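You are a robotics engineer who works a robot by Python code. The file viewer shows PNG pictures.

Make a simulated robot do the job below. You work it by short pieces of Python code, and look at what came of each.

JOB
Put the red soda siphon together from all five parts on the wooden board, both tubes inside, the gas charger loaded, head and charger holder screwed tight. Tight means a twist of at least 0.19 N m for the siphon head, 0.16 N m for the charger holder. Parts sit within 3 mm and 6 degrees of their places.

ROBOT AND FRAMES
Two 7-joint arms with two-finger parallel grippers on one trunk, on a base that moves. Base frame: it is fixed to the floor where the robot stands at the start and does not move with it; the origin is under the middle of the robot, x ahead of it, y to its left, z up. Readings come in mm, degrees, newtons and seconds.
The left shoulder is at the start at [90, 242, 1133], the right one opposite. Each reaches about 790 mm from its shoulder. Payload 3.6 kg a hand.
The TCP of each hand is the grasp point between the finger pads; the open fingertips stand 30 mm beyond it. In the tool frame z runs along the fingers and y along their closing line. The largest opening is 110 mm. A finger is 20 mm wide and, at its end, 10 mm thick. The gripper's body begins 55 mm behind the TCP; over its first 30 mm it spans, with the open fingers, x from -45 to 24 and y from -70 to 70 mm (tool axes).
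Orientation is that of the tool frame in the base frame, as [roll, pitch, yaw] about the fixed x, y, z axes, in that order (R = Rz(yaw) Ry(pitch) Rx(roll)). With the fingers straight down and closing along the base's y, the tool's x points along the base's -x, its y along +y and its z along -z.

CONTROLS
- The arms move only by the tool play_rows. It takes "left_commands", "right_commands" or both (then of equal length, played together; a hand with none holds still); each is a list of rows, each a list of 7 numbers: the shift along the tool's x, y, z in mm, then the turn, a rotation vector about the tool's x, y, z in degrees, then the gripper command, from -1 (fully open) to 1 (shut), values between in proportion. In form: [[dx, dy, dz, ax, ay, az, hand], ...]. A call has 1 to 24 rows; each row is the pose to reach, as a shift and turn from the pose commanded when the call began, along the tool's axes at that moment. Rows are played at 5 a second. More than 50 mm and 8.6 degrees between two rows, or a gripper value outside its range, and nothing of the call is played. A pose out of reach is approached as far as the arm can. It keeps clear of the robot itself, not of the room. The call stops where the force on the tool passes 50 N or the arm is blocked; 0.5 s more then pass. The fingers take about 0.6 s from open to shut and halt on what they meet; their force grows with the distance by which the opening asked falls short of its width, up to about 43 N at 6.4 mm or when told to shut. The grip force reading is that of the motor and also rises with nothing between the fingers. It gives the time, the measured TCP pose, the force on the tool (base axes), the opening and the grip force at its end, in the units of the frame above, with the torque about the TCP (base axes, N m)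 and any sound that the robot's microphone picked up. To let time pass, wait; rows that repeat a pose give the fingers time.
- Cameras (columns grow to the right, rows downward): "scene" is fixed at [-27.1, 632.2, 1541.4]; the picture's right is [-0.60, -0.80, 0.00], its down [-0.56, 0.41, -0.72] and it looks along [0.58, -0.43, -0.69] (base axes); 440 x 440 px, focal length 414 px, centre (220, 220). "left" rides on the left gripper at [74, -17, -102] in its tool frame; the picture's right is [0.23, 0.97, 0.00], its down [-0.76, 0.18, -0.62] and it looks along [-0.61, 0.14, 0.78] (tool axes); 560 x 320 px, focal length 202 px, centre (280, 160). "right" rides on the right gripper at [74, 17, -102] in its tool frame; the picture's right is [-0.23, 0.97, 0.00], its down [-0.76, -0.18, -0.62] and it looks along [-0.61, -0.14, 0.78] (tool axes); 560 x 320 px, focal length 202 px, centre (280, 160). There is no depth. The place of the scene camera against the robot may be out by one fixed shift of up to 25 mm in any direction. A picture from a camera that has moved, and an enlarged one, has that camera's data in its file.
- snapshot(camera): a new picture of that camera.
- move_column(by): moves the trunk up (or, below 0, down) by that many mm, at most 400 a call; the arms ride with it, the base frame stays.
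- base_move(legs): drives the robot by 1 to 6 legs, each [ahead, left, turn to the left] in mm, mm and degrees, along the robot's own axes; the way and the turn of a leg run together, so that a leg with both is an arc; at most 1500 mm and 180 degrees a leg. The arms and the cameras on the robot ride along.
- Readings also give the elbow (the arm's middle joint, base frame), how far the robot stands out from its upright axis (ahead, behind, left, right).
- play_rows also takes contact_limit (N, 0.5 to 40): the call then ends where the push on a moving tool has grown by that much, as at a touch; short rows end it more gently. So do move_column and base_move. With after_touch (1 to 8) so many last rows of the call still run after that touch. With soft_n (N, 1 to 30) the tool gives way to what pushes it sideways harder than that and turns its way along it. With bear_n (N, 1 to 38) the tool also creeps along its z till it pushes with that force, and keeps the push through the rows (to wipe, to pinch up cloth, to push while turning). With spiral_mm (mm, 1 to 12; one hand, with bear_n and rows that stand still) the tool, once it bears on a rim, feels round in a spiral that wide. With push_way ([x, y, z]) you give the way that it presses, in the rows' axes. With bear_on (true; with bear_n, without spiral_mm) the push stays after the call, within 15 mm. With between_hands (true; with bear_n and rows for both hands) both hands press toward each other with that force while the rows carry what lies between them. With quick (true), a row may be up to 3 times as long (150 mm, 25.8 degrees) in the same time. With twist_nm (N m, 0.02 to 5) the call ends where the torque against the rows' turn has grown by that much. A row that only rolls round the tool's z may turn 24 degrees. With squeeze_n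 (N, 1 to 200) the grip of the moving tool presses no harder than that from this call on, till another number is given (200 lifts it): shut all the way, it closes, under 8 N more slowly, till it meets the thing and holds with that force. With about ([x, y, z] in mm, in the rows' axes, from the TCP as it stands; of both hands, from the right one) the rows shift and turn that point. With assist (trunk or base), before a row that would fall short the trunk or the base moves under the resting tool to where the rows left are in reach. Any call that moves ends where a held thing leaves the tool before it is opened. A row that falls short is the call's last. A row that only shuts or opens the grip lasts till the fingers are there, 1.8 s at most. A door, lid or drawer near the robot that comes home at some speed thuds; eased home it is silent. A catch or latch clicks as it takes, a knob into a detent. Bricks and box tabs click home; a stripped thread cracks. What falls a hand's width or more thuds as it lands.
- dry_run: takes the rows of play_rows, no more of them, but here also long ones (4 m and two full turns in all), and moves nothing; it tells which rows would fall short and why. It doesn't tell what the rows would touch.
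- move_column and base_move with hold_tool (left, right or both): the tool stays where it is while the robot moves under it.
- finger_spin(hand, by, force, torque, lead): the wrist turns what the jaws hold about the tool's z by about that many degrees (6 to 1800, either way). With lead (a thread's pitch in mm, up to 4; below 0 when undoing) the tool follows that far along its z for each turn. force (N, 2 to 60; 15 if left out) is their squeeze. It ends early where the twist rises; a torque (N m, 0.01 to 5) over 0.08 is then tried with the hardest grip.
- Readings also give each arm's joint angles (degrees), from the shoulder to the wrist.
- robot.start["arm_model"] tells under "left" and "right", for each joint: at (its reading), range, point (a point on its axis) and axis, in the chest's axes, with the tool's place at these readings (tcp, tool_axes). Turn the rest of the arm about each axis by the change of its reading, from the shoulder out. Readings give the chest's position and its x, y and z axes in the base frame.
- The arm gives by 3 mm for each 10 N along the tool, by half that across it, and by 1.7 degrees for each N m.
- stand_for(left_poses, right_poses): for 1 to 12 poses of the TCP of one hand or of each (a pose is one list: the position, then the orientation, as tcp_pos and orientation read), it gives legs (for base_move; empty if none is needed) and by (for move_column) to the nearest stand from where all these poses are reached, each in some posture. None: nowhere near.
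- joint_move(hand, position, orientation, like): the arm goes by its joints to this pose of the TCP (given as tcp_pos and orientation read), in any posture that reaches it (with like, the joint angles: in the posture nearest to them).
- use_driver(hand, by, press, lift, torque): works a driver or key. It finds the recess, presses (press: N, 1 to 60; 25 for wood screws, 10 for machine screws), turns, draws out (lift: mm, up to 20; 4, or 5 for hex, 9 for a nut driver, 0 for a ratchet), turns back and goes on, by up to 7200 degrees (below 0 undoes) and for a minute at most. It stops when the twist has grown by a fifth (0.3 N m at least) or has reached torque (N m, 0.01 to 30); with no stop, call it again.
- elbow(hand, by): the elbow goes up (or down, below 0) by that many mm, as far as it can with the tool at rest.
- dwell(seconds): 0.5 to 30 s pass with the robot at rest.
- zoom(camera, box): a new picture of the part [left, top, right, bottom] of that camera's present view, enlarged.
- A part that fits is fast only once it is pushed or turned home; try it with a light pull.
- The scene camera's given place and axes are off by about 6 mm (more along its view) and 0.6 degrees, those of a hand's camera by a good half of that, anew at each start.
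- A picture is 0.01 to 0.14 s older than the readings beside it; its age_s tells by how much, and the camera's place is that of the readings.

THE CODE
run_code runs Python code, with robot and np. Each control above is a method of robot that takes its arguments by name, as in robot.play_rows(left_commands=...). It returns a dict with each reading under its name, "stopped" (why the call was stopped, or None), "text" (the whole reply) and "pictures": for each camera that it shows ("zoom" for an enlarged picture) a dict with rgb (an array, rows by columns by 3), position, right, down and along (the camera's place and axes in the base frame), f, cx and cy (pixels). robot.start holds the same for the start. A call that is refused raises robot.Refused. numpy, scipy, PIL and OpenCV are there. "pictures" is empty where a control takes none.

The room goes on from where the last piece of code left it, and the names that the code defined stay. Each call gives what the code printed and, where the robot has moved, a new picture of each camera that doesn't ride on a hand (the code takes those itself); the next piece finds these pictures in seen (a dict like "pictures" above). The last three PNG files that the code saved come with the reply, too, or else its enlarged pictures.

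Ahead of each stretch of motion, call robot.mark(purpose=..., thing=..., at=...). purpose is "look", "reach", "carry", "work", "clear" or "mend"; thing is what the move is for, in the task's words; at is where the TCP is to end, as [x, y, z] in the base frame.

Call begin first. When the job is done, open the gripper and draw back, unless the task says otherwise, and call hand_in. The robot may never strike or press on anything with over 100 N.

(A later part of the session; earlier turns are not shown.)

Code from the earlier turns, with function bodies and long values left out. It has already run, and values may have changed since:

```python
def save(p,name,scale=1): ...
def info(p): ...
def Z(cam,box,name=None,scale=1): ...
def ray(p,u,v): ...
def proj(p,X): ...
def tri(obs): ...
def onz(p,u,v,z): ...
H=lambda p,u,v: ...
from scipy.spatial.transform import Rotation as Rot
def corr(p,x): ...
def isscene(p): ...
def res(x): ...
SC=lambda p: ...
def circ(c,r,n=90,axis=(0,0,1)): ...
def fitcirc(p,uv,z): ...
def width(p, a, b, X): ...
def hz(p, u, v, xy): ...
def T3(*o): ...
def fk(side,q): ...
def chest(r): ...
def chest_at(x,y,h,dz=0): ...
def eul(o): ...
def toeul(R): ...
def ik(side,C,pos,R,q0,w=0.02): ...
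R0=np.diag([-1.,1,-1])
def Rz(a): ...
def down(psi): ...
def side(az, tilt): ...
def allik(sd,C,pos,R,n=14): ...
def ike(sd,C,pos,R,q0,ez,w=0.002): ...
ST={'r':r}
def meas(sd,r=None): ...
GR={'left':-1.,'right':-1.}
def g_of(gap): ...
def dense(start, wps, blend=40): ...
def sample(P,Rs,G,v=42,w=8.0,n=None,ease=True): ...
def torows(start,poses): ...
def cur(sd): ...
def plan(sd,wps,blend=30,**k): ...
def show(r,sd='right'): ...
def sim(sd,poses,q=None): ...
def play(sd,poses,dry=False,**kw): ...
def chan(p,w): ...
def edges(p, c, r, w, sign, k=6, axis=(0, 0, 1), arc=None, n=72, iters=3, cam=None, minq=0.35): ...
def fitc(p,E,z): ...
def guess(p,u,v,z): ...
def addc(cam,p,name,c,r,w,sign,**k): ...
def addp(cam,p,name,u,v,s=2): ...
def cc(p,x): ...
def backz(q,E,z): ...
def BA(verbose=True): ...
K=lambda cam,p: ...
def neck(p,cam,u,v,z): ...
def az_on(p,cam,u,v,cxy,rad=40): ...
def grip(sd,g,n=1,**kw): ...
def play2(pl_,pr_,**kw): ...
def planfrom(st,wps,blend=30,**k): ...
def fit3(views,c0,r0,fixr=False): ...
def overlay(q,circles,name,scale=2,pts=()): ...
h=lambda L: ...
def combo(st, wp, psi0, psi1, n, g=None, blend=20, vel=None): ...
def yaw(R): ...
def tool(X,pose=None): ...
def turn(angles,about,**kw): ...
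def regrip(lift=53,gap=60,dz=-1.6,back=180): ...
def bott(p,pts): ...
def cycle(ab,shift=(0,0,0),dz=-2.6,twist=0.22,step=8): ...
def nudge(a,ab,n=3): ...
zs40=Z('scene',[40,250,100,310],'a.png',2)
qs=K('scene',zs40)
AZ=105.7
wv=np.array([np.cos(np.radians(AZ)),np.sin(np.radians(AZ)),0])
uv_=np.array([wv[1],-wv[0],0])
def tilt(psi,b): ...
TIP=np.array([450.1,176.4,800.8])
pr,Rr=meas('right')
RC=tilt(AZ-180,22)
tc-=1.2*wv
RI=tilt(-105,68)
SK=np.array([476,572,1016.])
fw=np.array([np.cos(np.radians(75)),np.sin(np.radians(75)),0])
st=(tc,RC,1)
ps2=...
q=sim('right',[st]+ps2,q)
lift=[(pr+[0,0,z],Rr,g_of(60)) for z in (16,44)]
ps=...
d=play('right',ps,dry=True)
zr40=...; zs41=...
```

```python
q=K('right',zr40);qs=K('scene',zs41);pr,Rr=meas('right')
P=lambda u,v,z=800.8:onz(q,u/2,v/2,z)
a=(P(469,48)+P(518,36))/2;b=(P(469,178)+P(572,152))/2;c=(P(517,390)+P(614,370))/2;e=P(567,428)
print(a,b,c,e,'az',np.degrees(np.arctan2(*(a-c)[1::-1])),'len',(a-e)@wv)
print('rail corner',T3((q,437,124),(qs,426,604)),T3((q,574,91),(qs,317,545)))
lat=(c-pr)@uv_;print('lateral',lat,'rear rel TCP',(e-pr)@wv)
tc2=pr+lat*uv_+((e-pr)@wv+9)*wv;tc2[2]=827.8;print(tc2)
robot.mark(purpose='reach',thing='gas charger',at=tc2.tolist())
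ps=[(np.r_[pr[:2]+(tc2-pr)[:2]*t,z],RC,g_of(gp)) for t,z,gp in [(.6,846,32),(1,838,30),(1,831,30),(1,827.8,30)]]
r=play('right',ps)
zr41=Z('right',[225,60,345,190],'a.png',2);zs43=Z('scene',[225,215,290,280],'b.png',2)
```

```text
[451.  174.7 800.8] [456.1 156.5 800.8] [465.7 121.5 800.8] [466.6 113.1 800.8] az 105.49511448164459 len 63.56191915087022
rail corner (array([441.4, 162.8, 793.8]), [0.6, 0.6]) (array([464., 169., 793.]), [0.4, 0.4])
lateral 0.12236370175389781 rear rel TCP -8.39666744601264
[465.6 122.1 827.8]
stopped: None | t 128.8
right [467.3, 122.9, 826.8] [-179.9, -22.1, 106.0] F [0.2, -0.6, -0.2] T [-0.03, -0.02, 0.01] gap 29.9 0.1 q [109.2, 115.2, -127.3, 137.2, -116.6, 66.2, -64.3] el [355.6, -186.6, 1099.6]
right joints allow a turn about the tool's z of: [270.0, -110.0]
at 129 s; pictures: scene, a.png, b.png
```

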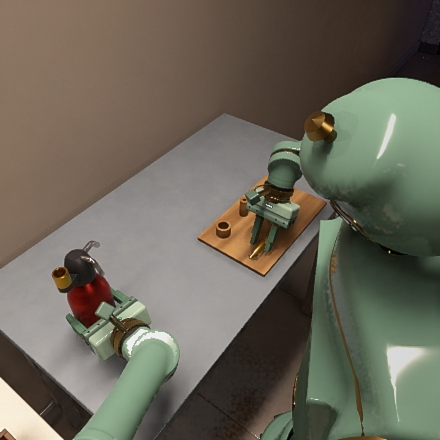

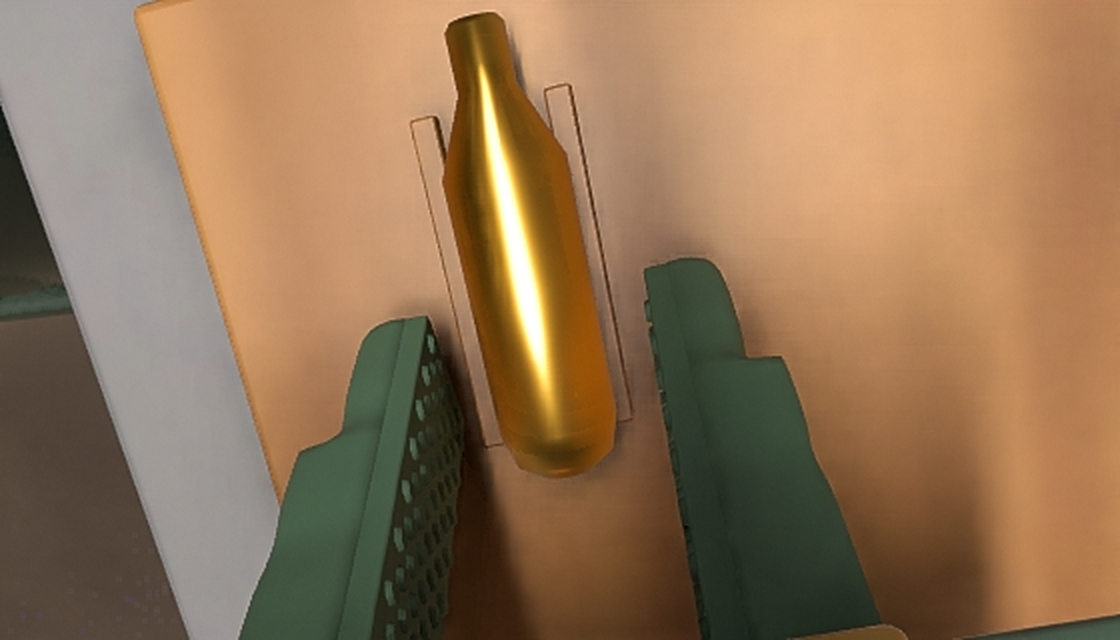

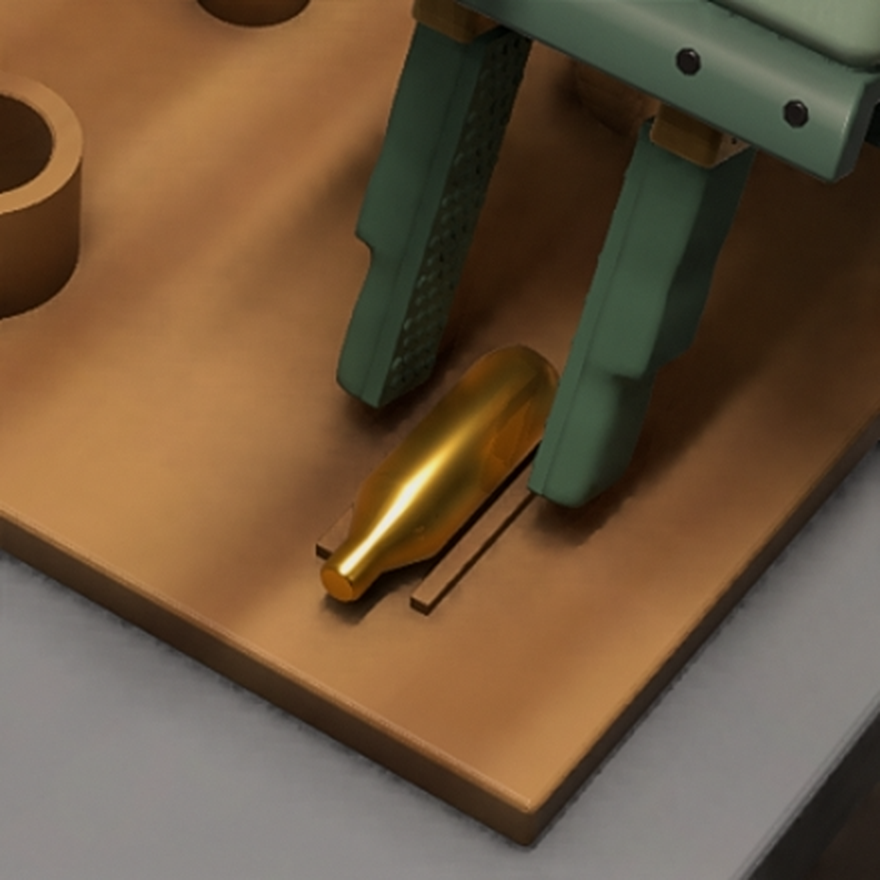

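```python
r=robot.play_rows(right_commands=[[0,-0.6,0,0,0,0,1]],squeeze_n=25);ST['r']=r;GR['right']=1;show(r)
zr42=Z('right',[225,60,345,190],'a.png',2);PGC=meas('right')
pr,Rr=PGC;q=K('right',zr42)
SK=np.array([475.5,572,1017.3])
CT=tool(TIP);print('tip in tool',CT,'dir',Rr.T@wv)
for az in (90,105.7,125):
    RI=tilt(az-180,68);fw=np.array([np.cos(np.radians(az)),np.sin(np.radians(az)),0])
    pf=SK+[0,0,12]-RI@CT
    ps2=[(pr+[0,0,8],Rr,1)]+planfrom((pr+[0,0,8],Rr,1),[(pr+[0,0,24],RC),(pr+[45,60,60],tilt(AZ-180,26)),([515,350,1020],tilt((az+AZ)/2-180,48)),(pf+[0,0,12]-45*fw,RI),(pf,RI)],blend=12)
    print(az,len(ps2),pf);play('right',ps2+[(pf-[0,0,38],RI,1)],dry=True);sim('right',ps2+[(pf-[0,0,38],RI,1)])
```

```text
stopped: None | t 129.5
right [467.5, 122.7, 826.8] [-179.7, -22.2, 105.9] F [-1.9, -0.4, 1.0] T [-0.02, 0.07, 0.01] gap 17.0 20.3 q [109.2, 115.0, -127.2, 137.0, -116.4, 66.3, -64.3] el [359.4, -185.5, 1098.5]
right joints allow a turn about the tool's z of: [270.0, -110.0]
tip in tool [42.4 -1.8 45.4] dir [0.9 0.  0.4]
90 15 [ 477.3  514.  1007. ]
16 rows: every row is in reach
0 [468. 123. 835.] [ 109.  116. -125.  138. -116.   68.  -65.] 0.0 [ 355. -187. 1101.]
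3 [511. 184. 888.] [ 116.  104. -120.  133. -106.   71.  -59.] 0.0 [ 417. -158. 1106.]
6 [514. 274. 959.] [ 123.   92. -117.  134.  -95.   60.  -42.] 0.0 [ 466. -122. 1126.]
9 [ 510.  367. 1020.] [ 123.   79. -112.  132.  -93.   42.  -18.] 0.0 [ 511.  -68. 1156.]
12 [ 477.  477. 1017.] [  93.   61.  -91.  131. -151.   32.   42.] 0.1 [ 552.   22. 1108.]
15 [477. 514. 969.] [  84.   53.  -89.  123. -161.   31.   45.] 0.0 [ 555.   61. 1071.]
105.7 15 [ 492.9  516.7 1007. ]
16 rows: every row is in reach
0 [468. 123. 835.] [ 109.  116. -125.  138. -116.   68.  -65.] 0.0 [ 355. -187. 1101.]
3 [511. 184. 888.] [ 116.  104. -120.  133. -106.   71.  -59.] 0.0 [ 417. -158. 1106.]
6 [514. 273. 959.] [ 123.   91. -116.  132.  -91.   62.  -49.] 0.0 [ 470. -118. 1128.]
9 [ 514.  367. 1020.] [ 122.   77. -111.  126.  -77.   45.  -40.] 0.0 [ 515.  -61. 1157.]
12 [ 503.  481. 1017.] [ 105.   60. -103.  117.  -64.   18.  -41.] 0.0 [ 554.   26. 1137.]
15 [493. 517. 969.] [  99.   52. -105.  111.  -65.   10.  -39.] 0.0 [ 562.   69. 1118.]
125 15 [ 510.2  525.5 1007. ]
16 rows: every row is in reach
0 [468. 123. 835.] [ 109.  116. -125.  138. -116.   68.  -65.] 0.0 [ 355. -187. 1101.]
3 [512. 186. 890.] [ 117.  103. -119.  133. -105.   71.  -59.] 0.0 [ 419. -156. 1107.]
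6 [514. 279. 963.] [ 122.   89. -116.  129.  -86.   64.  -57.] 0.0 [ 479. -109. 1133.]
9 [ 519.  378. 1020.] [ 118.   72. -108.  117.  -63.   53.  -65.] 0.0 [ 528.  -38. 1159.]
12 [ 532.  494. 1017.] [ 99.  52. -95.  93. -41.  52. -90.] 0.0 [ 562.   71. 1121.]
15 [510. 526. 969.] [ 93.  46. -95.  91. -40.  45. -91.] 0.0 [ 562.  101. 1096.]
at 130 s; pictures: scene, a.png
```

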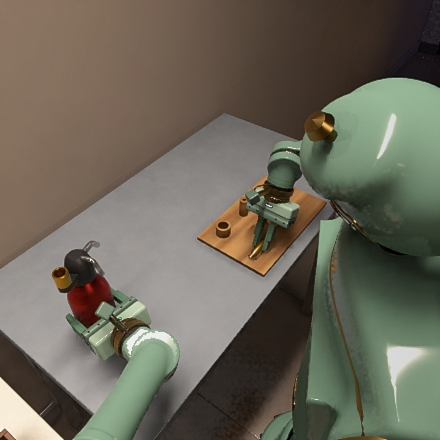

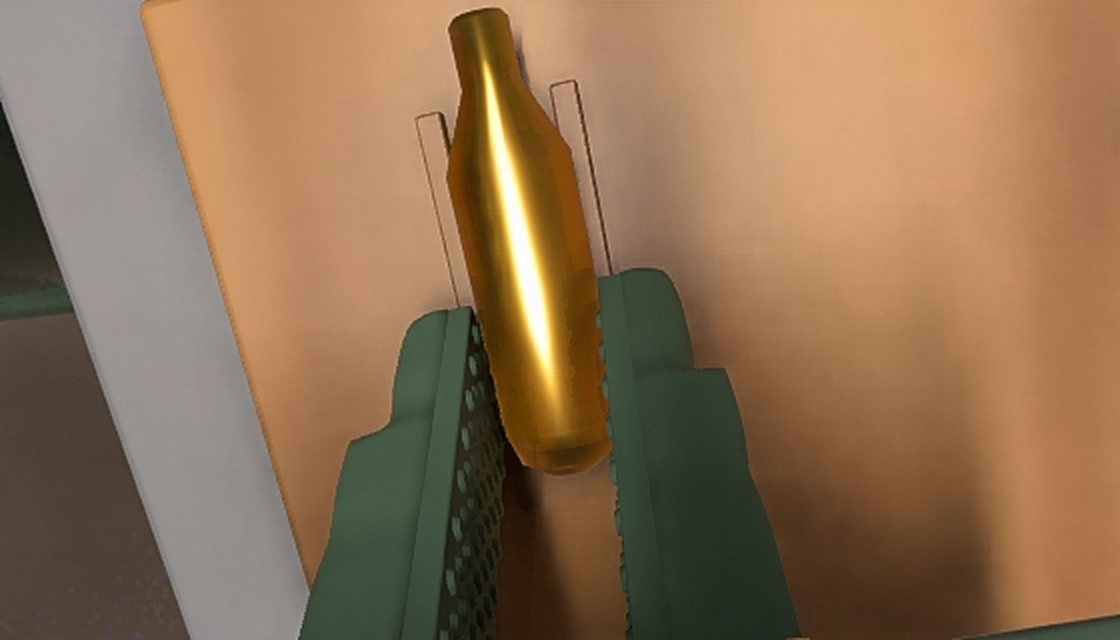

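```python
CD=Rr.T@wv
for az in (110,122):
    RI=tilt(az,-68);fw=np.array([np.cos(np.radians(az)),np.sin(np.radians(az)),0]);print('neck dir',RI@CD)
    CT[1]=0
    pf=SK+[0,0,14]-RI@CT
    Rm=tilt(-160,0)
    ps2=[(pr+[0,0,10],Rr,1)]+planfrom((pr+[0,0,10],Rr,1),[(pr+[3,4,28],tilt(AZ-184,21)),(pr+[50,65,70],tilt(-105,17)),([545,340,1020],tilt(-190,-20)),(pf+[0,0,14]-45*fw,tilt(az+6,-62)),(pf,RI)],blend=10,w=8.4)
    print(az,len(ps2),pf)
    if len(ps2)<=24: play('right',ps2,dry=True)
    sim('right',ps2+[(pf-[0,0,40],RI,1)])
    print('geodesic',np.degrees(Rot.from_matrix(Rr.T@RI).as_rotvec()))
```

```text
neck dir [-0.  0. -1.]
110 27 [ 484.5  547.4 1087.6]
0 [468. 123. 837.] [ 109.  116. -125.  138. -116.   68.  -65.] 0.0 [ 355. -187. 1101.]
3 [499. 163. 880.] [ 116.  107. -120.  141. -124.   77.  -32.] 0.0 [ 400. -167. 1101.]
6 [522. 210. 915.] [ 121.   91. -117.  138. -123.   86.    1.] 0.0 [ 472. -116. 1128.]
9 [529. 251. 948.] [ 123.   76. -113.  129. -113.   94.   23.] 0.0 [ 516.  -59. 1159.]
12 [536. 292. 981.] [ 123.   65. -109.  117. -103.  100.   41.] 0.0 [ 539.   -7. 1181.]
15 [ 544.  332. 1014.] [ 122.   57. -106.  104.  -94.  106.   57.] 0.0 [ 551.   37. 1194.]
18 [ 532.  389. 1044.] [116.  55. -97.  98. -80.  95.  77.] 0.0 [ 556.   53. 1182.]
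21 [ 515.  448. 1073.] [110.  54. -90. 100. -69.  74. 102.] 0.0 [ 559.   57. 1165.]
24 [ 498.  511. 1100.] [106.  52. -87. 106. -67.  45. 134.] 0.0 [ 562.   71. 1153.]
27 [ 484.  547. 1048.] [100.  48. -91. 107. -73.  26. 146.] 0.0 [ 564.   93. 1127.]
geodesic [ 68.8  -4.1 163. ]
neck dir [-0.  0. -1.]
122 26 [ 489.4  549.8 1087.6]
0 [468. 123. 837.] [ 109.  116. -125.  138. -116.   68.  -65.] 0.0 [ 355. -187. 1101.]
3 [499. 163. 880.] [ 116.  107. -120.  141. -124.   77.  -32.] 0.0 [ 400. -168. 1101.]
6 [522. 210. 915.] [ 121.   91. -117.  138. -123.   86.    0.] 0.0 [ 472. -116. 1128.]
9 [529. 251. 948.] [ 123.   77. -113.  129. -113.   94.   23.] 0.0 [ 516.  -59. 1159.]
12 [536. 291. 980.] [ 123.   66. -109.  117. -103.  100.   40.] 0.0 [ 539.   -7. 1180.]
15 [ 543.  332. 1013.] [ 122.   57. -106.  104.  -94.  106.   57.] 0.0 [ 551.   37. 1194.]
18 [ 534.  397. 1047.] [116.  52. -97.  94. -79.  98.  73.] 0.0 [ 558.   66. 1183.]
21 [ 521.  468. 1081.] [109.  49. -89.  91. -65.  80.  93.] 0.0 [ 562.   86. 1162.]
24 [ 496.  540. 1091.] [101.  45. -83.  95. -57.  51. 115.] 0.0 [ 564.  108. 1135.]
26 [ 489.  550. 1048.] [ 95.  44. -84.  97. -57.  44. 114.] 0.0 [ 564.  112. 1110.]
geodesic [ 65.2 -16.4 154.5]
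at 130 s; pictures: none, as the robot has not moved
```

```python
def combo2(st,wp,Ra,Rb,n,g=None,blend=12,rv=None,pv=None):
    P,_,_=dense((st,R0,0),[(np.array(w,float),R0,0) for w in wp],blend)
    s=np.r_[0,np.cumsum(np.linalg.norm(np.diff(P,axis=0),axis=1)+1e-9)]
    v=np.ones(n);v[:3]=(.3,.55,.8);v[-3:]=(.8,.55,.25);t=np.cumsum(v if pv is None else pv);t=t/t[-1]
    w=np.ones(n);w[:2]=(.0,.5);w[-2:]=(.6,.25);u=np.cumsum(w if rv is None else rv);u=u/u[-1]
    rvv=Rot.from_matrix(Ra.T@Rb).as_rotvec();g0=GR['right'];g=g0 if g is None else g
    return [(np.array([np.interp(x*s[-1],s,P[:,j]) for j in range(3)]),Ra@Rot.from_rotvec(rvv*y).as_matrix(),g0+(g-g0)*min(1,x*1.5)) for x,y in zip(t,u)]
def box(x,y,z,n=7): return np.array(np.meshgrid(np.linspace(*x,n),np.linspace(*y,2*n),np.linspace(*z,n))).reshape(3,-1).T
BODY=np.r_[box((-45,24),(-70,70),(-130,-55)),box((56,108),(-8,42),(-138,-88))]
def hand_pts(gap,extra=None):
    P=np.r_[BODY,box((-10,10),(gap/2,gap/2+14),(-55,30),4),box((-10,10),(-gap/2-14,-gap/2),(-55,30),4)]
    return P if extra is None else np.r_[P,extra]
CYL={'holder':(515.1,39.3,17,849),'ring':(559.5,171.5,19,822),'stand':(584.3,84.4,11,842),'dome':(500,536.3,24,1013),'socket':(475.5,572,12.5,1018),'spout1':(524,502,6,1001),'spout2':(534,487,7,996),'lever':(470,516,8,1012),'leftcam':(398,528,30,998)}
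def clear(poses,P,names=None):
    out={}
    for k,(x,y,rr,top) in CYL.items():
        if names and k not in names: continue
        m=[]
        for p,R,g in poses:
            X=p+P@R.T;dr=np.hypot(X[:,0]-x,X[:,1]-y)-rr;dz=X[:,2]-top
            m.append(np.where((dr>0)&(dz>0),np.hypot(dr,dz),np.maximum(dr,dz)).min())
        out[k]=(round(float(min(m)),1),int(np.argmin(m)))
    return out
az=120;RI=tilt(az,-68);fw=np.array([np.cos(np.radians(az)),np.sin(np.radians(az)),0]);pf=SK+[0,0,14]-RI@CT
ps2=combo2(pr,[pr+[0,0,24],pr+[50,65,72],[540,340,1030],pf+[0,0,14]-45*fw,pf],Rr,RI,24)
chp=np.array([CT-CD*s for s in np.linspace(0,64,9)])
print(clear(ps2,hand_pts(17,chp)));print(clear([(pf-[0,0,40],RI,1)],hand_pts(30)))
d=play('right',ps2,dry=True);sim('right',ps2+[(pf-[0,0,40],RI,1)])
print(np.degrees((Rot.from_matrix([R for _,R,_ in ps2[:-1]]).inv()*Rot.from_matrix([R for _,R,_ in ps2[1:]])).magnitude()).max())
```

```text
{'holder': (24.0, 0), 'ring': (37.1, 4), 'stand': (33.7, 0), 'dome': (23.9, 22), 'socket': (13.3, 23), 'spout1': (27.6, 18), 'spout2': (25.7, 17), 'lever': (40.2, 19), 'leftcam': (67.9, 23)}
{'holder': (359.7, 0), 'ring': (262.2, 0), 'stand': (330.6, 0), 'dome': (23.4, 0), 'socket': (9.5, 0), 'spout1': (45.0, 0), 'spout2': (29.9, 0), 'lever': (27.5, 0), 'leftcam': (41.9, 0)}
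24 rows: every row is in reach
0 [467. 123. 835.] [ 109.  115. -125.  138. -116.   68.  -65.] 0.0 [ 356. -187. 1101.]
3 [492. 155. 875.] [ 114.  104. -119.  132. -106.   81.  -48.] 0.0 [ 414. -160. 1107.]
6 [521. 210. 918.] [ 118.   89. -117.  120.  -91.   86.  -29.] 0.0 [ 479. -108. 1130.]
9 [530. 269. 969.] [ 119.   77. -113.  110.  -76.   89.   -9.] 0.0 [ 516.  -60. 1151.]
12 [ 538.  328. 1019.] [ 119.   68. -110.  101.  -63.   89.   12.] 0.0 [ 537.  -17. 1167.]
15 [ 530.  396. 1054.] [ 118.   60. -108.   97.  -49.   79.   37.] 0.0 [ 550.   24. 1176.]
18 [ 518.  467. 1083.] [ 118.   53. -107.   95.  -38.   63.   65.] 0.0 [ 557.   62. 1186.]
21 [ 499.  532. 1094.] [ 120.   45. -109.   97.  -27.   42.   93.] 0.0 [ 557.   99. 1199.]
24 [ 489.  549. 1048.] [ 114.   43. -110.   98.  -24.   32.   97.] 0.0 [ 561.  114. 1177.]
7.9598867716168185
at 130 s; pictures: scene
```

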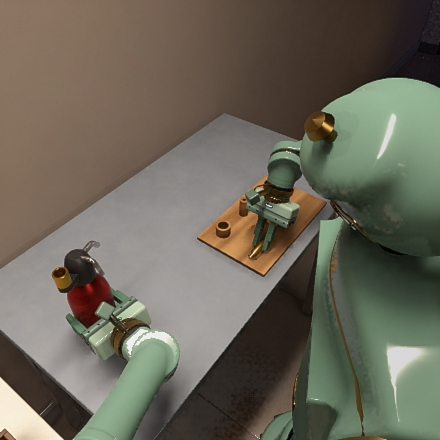

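```python
robot.mark(purpose='carry',thing='gas charger',at=pf.tolist())
r=play('right',ps2)
r5=robot.snapshot(camera='right')['pictures']['right']; save(r5,'a.png',2)
zr43=Z('right',[225,20,345,190],'b.png',2);zs44=Z('scene',[10,210,100,300],'c.png',2)
```

```text
stopped: None | t 135.3
right [487.4, 547.9, 1090.0] [-179.4, 68.1, -59.3] F [-0.9, 0.2, -1.3] T [0.0, -0.01, -0.03] gap 16.7 25.2 q [119.9, 43.5, -110.7, 98.9, -24.9, 34.4, 101.4] el [558.1, 109.7, 1198.3]
right joints allow a turn about the tool's z of: [120.0, -300.0]
at 135 s; pictures: scene, a.png, b.png, c.png
```

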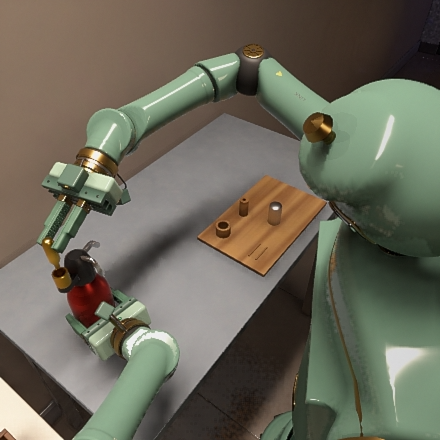

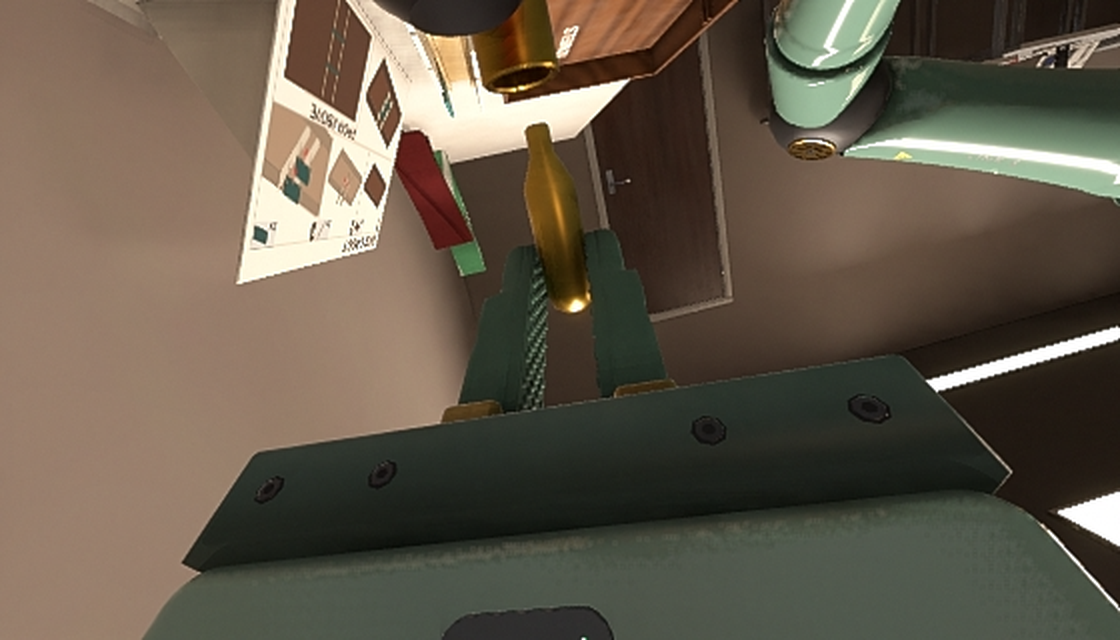

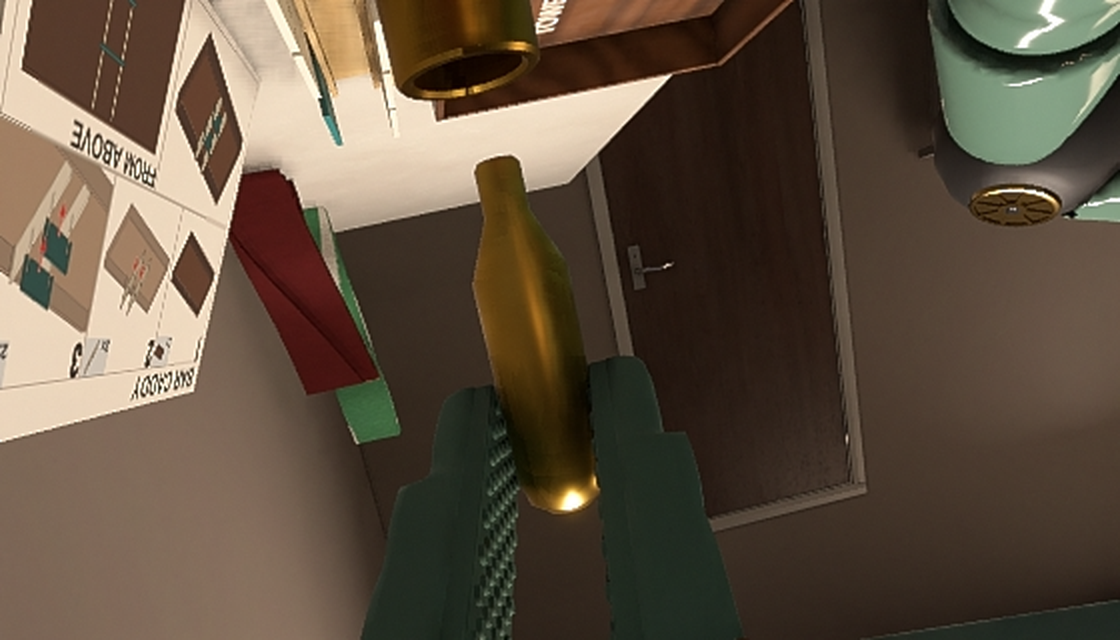

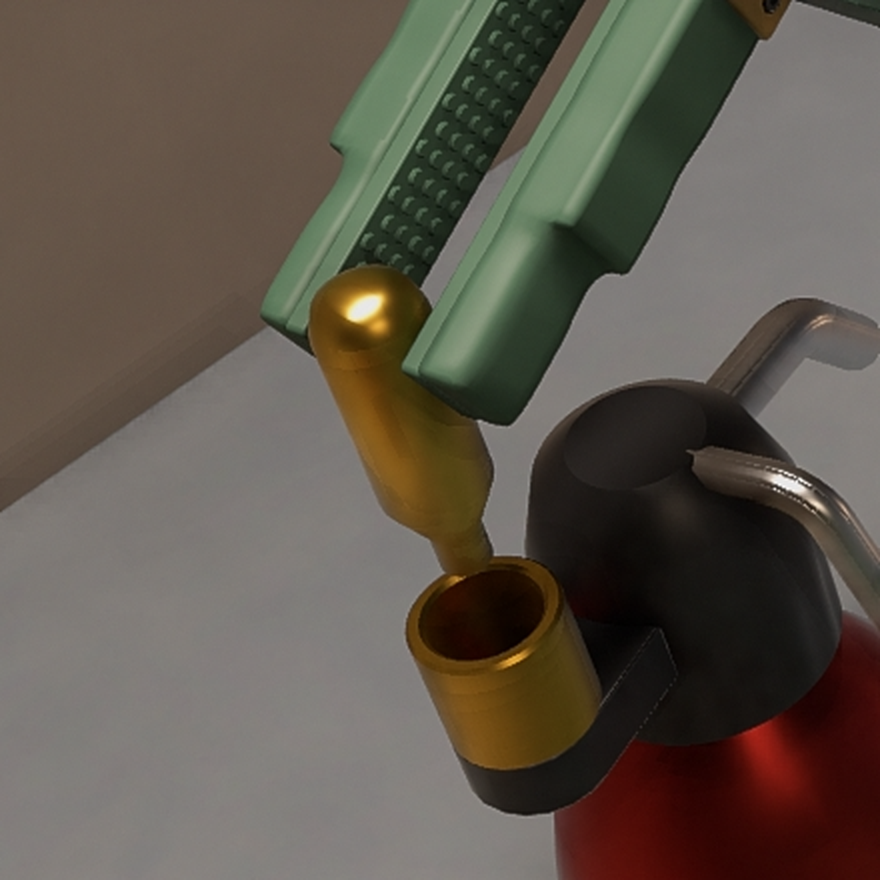

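```python
zr44=Z('right',[230,20,310,90],'a.png',2);zs45=Z('scene',[35,250,75,290],'b.png',2)
qr=K('right',zr43);qs=K('scene',zs44)
so=tri([H(qr,470,71),H(qs,483,615)]);print('socket',so)
tp=tri([H(qr,496,160),H(qs,467,556)]);print('tip',tp)
sh=tri([H(qr,520,276),H(qs,437,487)]);print('shoulder',sh)
re=tri([H(qr,556,472),H(qs,371,322)]);print('rear ball',re)
ax=re[0]-tp[0];ax/=np.linalg.norm(ax);print('lean deg',np.degrees(ax[:2]))
pr,Rr=meas('right');print('model tip',pr+Rr@CT,'dir',np.degrees(Rr@CD))
```

```text
socket (array([ 473.9,  571.9, 1018.5]), [0.0, 0.0])
tip (array([ 473.3,  570.7, 1033.1]), [0.1, 0.1])
shoulder (array([ 472.4,  571.2, 1052.2]), [0.7, 0.7])
rear ball (array([ 474. ,  570.5, 1088.8]), [0.7, 0.7])
lean deg [ 0.7 -0.2]
model tip [ 474.4  570.8 1033.7] dir [ -0.2   0.2 -57.3]
at 135 s; pictures: a.png, b.png
```

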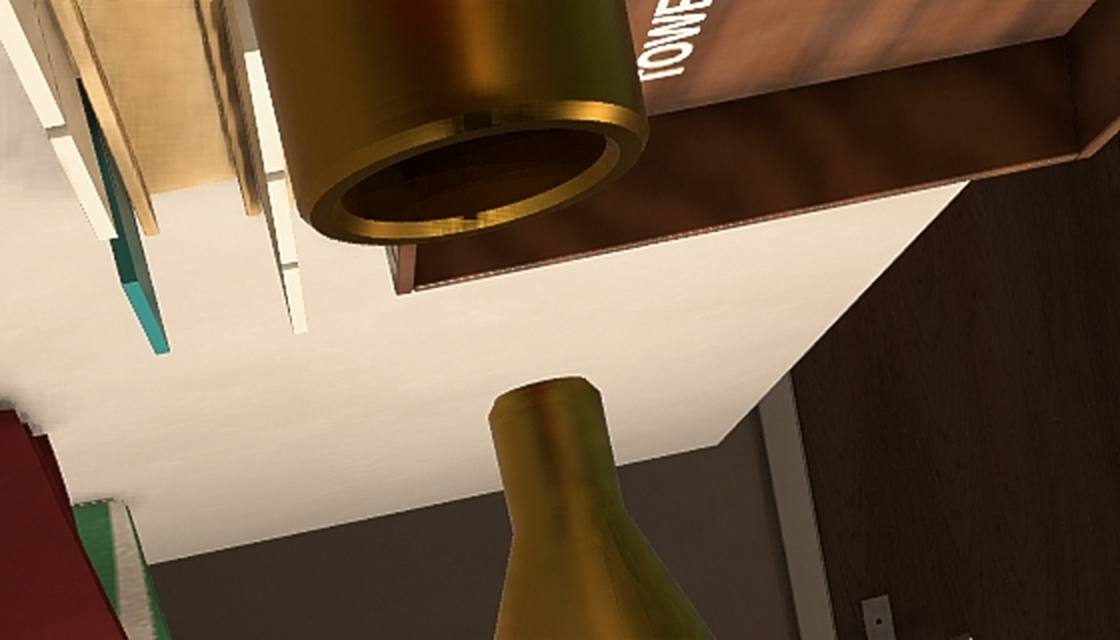

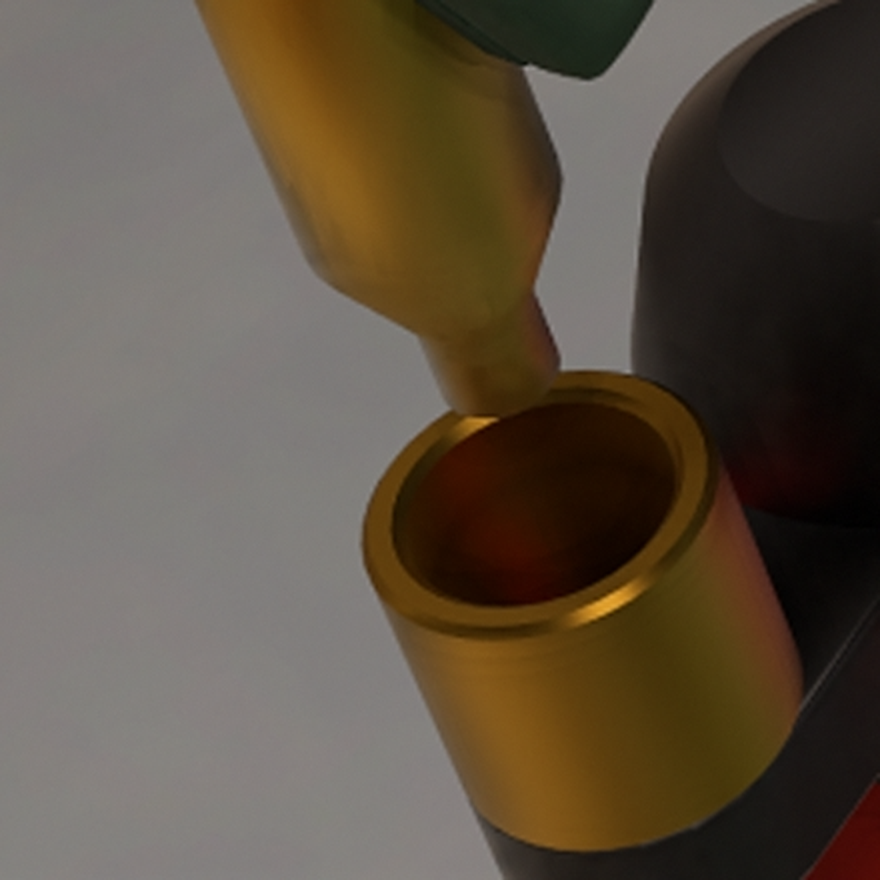

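```python
SK=np.array([473.9,571.9,1018.5])
pr,Rr=meas('right');d=np.array([0.6,1.1,0])
robot.mark(purpose='carry',thing='gas charger',at=(pr+d-[0,0,40]).tolist())
ps=[(pr+d*t-[0,0,z],Rr,1) for t,z in [(.8,4),(1,10),(1,16),(1,22),(1,27),(1,31),(1,34),(1,36.5),(1,38.5),(1,40.5),(1,42.5),(1,44.5),(1,46.5)]]
r=play('right',ps,contact_limit=4);print('down',pr[2]-meas('right')[0][2],r['left_wrist_force'])
zr45=Z('right',[225,60,345,190],'a.png',2);zs46=Z('scene',[20,225,100,305],'b.png',2)
```

```text
stopped: stopped in row 12 (right hand): the force on the tool changed by as much as was asked; the commanded pose now lies on the row's line, as far along as the tool got | t 138.4
right [487.0, 548.6, 1050.2] [-179.2, 68.1, -59.0] F [0.9, 1.6, 0.0] T [0.01, -0.03, -0.01] gap 16.7 25.6 q [114.2, 43.7, -109.9, 99.0, -24.9, 32.0, 97.7] el [561.8, 113.0, 1178.0]
right joints allow a turn about the tool's z of: [120.0, -290.0]
stopped in row 12 (right hand): the force on the tool changed by as much as was asked; the commanded pose now lies on the row's line, as far along as the tool got
down 39.799999999999955 [-0.7, 0.0, -1.3]
at 138 s; pictures: scene, a.png, b.png
```

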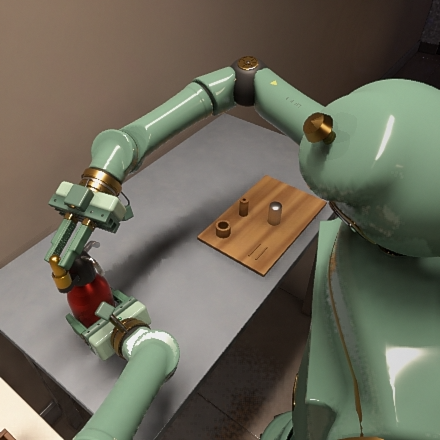

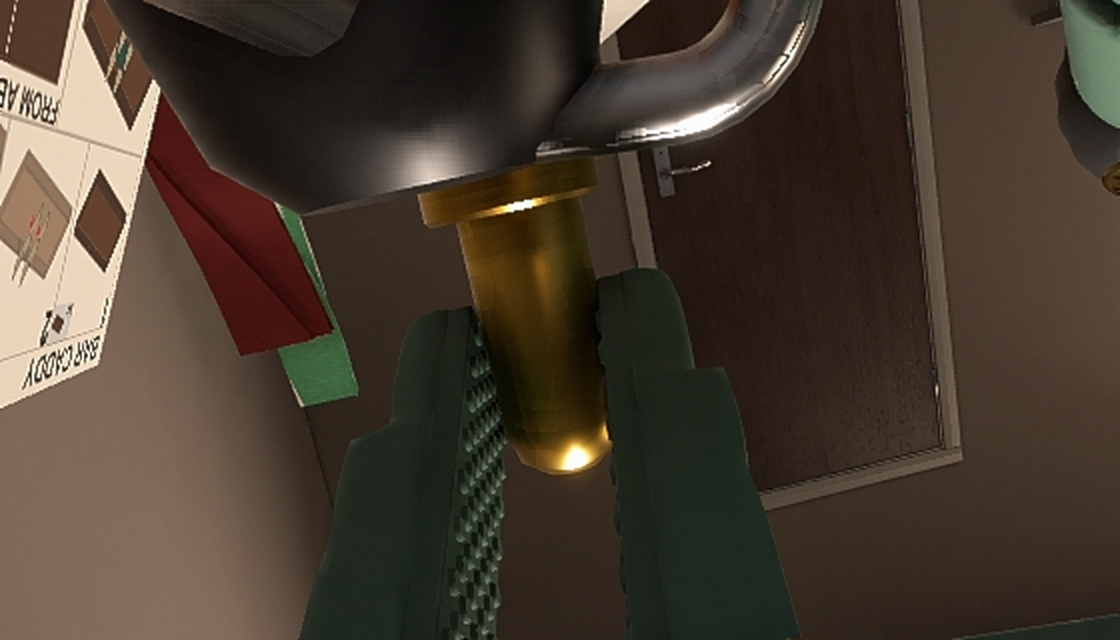

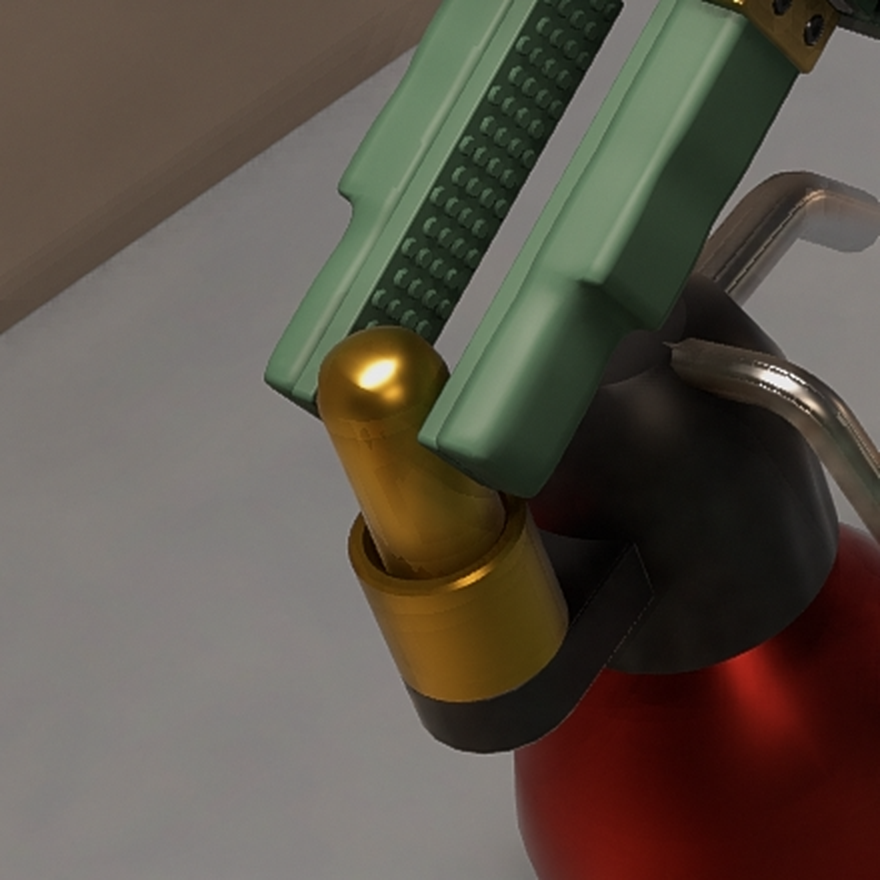

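```python
robot.mark(purpose='clear',thing='gas charger',at=meas('right')[0].tolist())
r=grip('right',g_of(36))
zr46=Z('right',[225,60,345,190],'a.png',2);zs47=Z('scene',[20,225,100,305],'b.png',2)
CYL['charger']=(473.9,571.9,9.5,1059);CYL['socket']=(473.9,571.9,12.5,1019)
pr,Rr=meas('right');HO=np.array([515.1,39.3]);PSO=-110;DO=down(PSO)
ph=np.r_[HO,893]
w=np.ones(24);w[:4]=(0,0,.3,.7);w[-3:]=(.7,.4,.1)
ps=combo2(pr,[pr-30*Rr[:,2]+[0,0,8],[555,300,1040],np.r_[HO+[18,45],915],ph],Rr,DO,24,g=g_of(52),rv=w)
print(clear(ps,hand_pts(40)));play('right',ps,dry=True);sim('right',ps)
print(np.degrees((Rot.from_matrix([R for _,R,_ in ps[:-1]]).inv()*Rot.from_matrix([R for _,R,_ in ps[1:]])).magnitude()).max())
```

```text
stopped: None | t 139.3
right [487.0, 549.0, 1049.8] [-179.3, 68.1, -59.2] F [0.4, 0.7, 0.0] T [-0.03, -0.01, 0.01] gap 35.8 0.1 q [114.1, 43.6, -109.9, 99.0, -24.8, 32.0, 97.7] el [563.9, 115.0, 1179.7]
right joints allow a turn about the tool's z of: [120.0, -290.0]
{'holder': (14.4, 23), 'ring': (87.8, 18), 'stand': (39.3, 20), 'dome': (25.3, 0), 'socket': (17.6, 0), 'spout1': (40.7, 4), 'spout2': (37.8, 0), 'lever': (32.5, 0), 'leftcam': (43.2, 0), 'charger': (10.4, 0)}
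24 rows: every row is in reach
0 [ 490.  543. 1054.] [ 115.   45. -110.   99.  -25.   33.   98.] 0.0 [ 561.  107. 1180.]
3 [ 510.  488. 1064.] [ 118.   53. -111.  101.  -30.   46.   89.] 0.0 [ 558.   62. 1183.]
6 [ 528.  410. 1054.] [ 121.   59. -113.   98.  -43.   71.   64.] 0.0 [ 550.   27. 1184.]
9 [ 547.  333. 1044.] [ 126.   65. -116.   97.  -59.   93.   39.] 0.0 [ 539.   -4. 1187.]
12 [ 551.  260. 1017.] [ 131.   72. -121.  102.  -76.  105.   18.] 0.0 [ 524.  -41. 1181.]
15 [544. 191. 977.] [ 136.   83. -125.  113.  -97.  112.   -1.] 0.0 [ 496.  -87. 1155.]
18 [537. 122. 937.] [ 134.   98. -122.  125. -121.  120.  -23.] 0.0 [ 446. -137. 1109.]
21 [522.  57. 902.] [ 124.  116. -115.  135. -137.  116.  -45.] 0.0 [ 365. -180. 1079.]
23 [515.  39. 893.] [ 121.  121. -114.  137. -139.  113.  -50.] 0.0 [ 337. -188. 1075.]
7.226259434533643
at 139 s; pictures: scene, a.png, b.png
```

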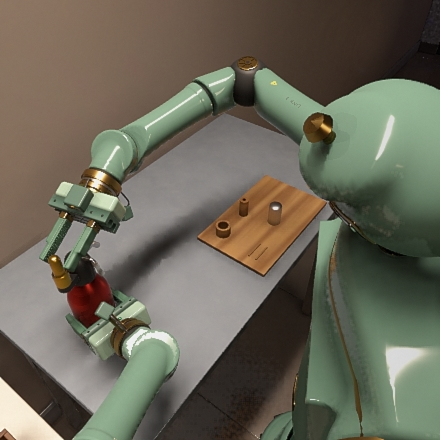

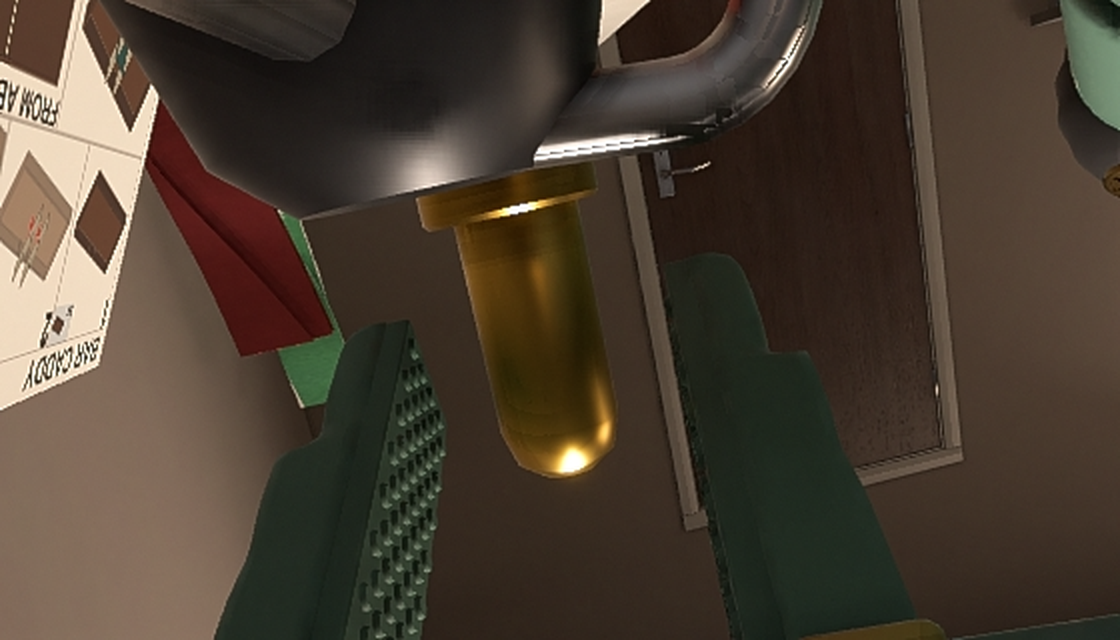

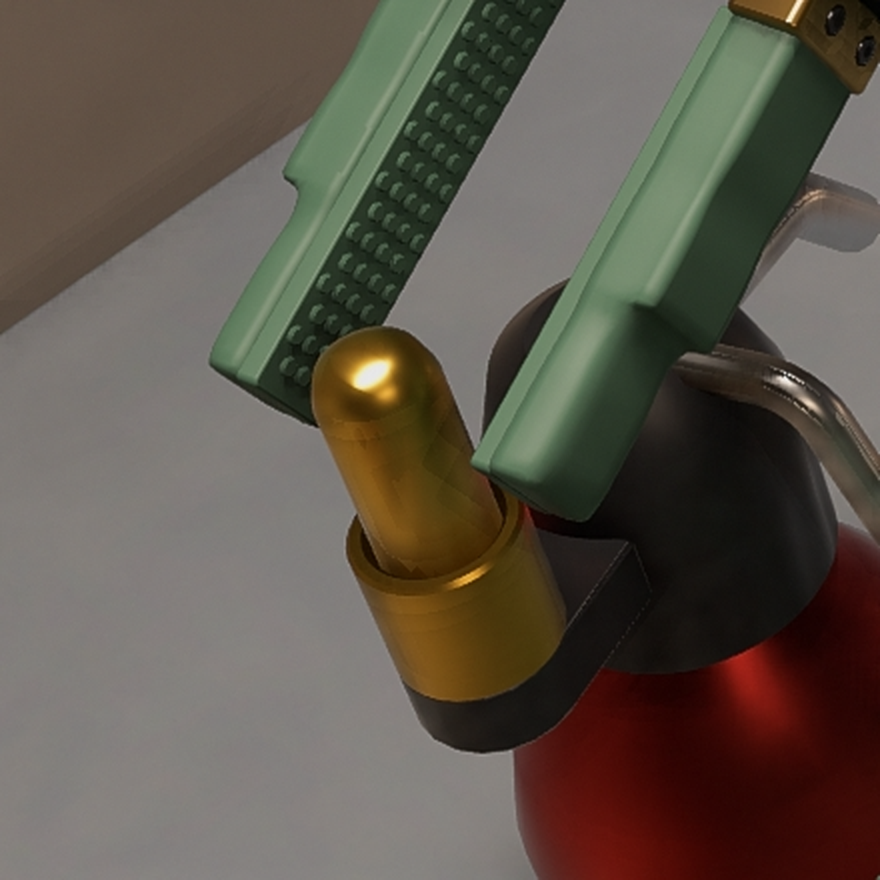

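```python
robot.mark(purpose='reach',thing='charger holder',at=ph.tolist())
r=play('right',ps)
zr47=Z('right',[230,70,340,180],'a.png',2);zs48=Z('scene',[245,180,305,240],'b.png',2);zs49=Z('scene',[30,240,90,300],'c.png',2)
```

```text
stopped: None | t 144.5
right [513.4, 39.1, 893.4] [-179.9, 0.0, 69.9] F [-0.3, -0.4, -0.6] T [0.0, -0.03, 0.02] gap 51.4 0.1 q [121.2, 121.0, -114.7, 136.6, -139.3, 113.0, -49.3] el [334.0, -190.1, 1079.0]
right joints allow a turn about the tool's z of: [240.0, -140.0]
at 145 s; pictures: scene, a.png, b.png, c.png
```

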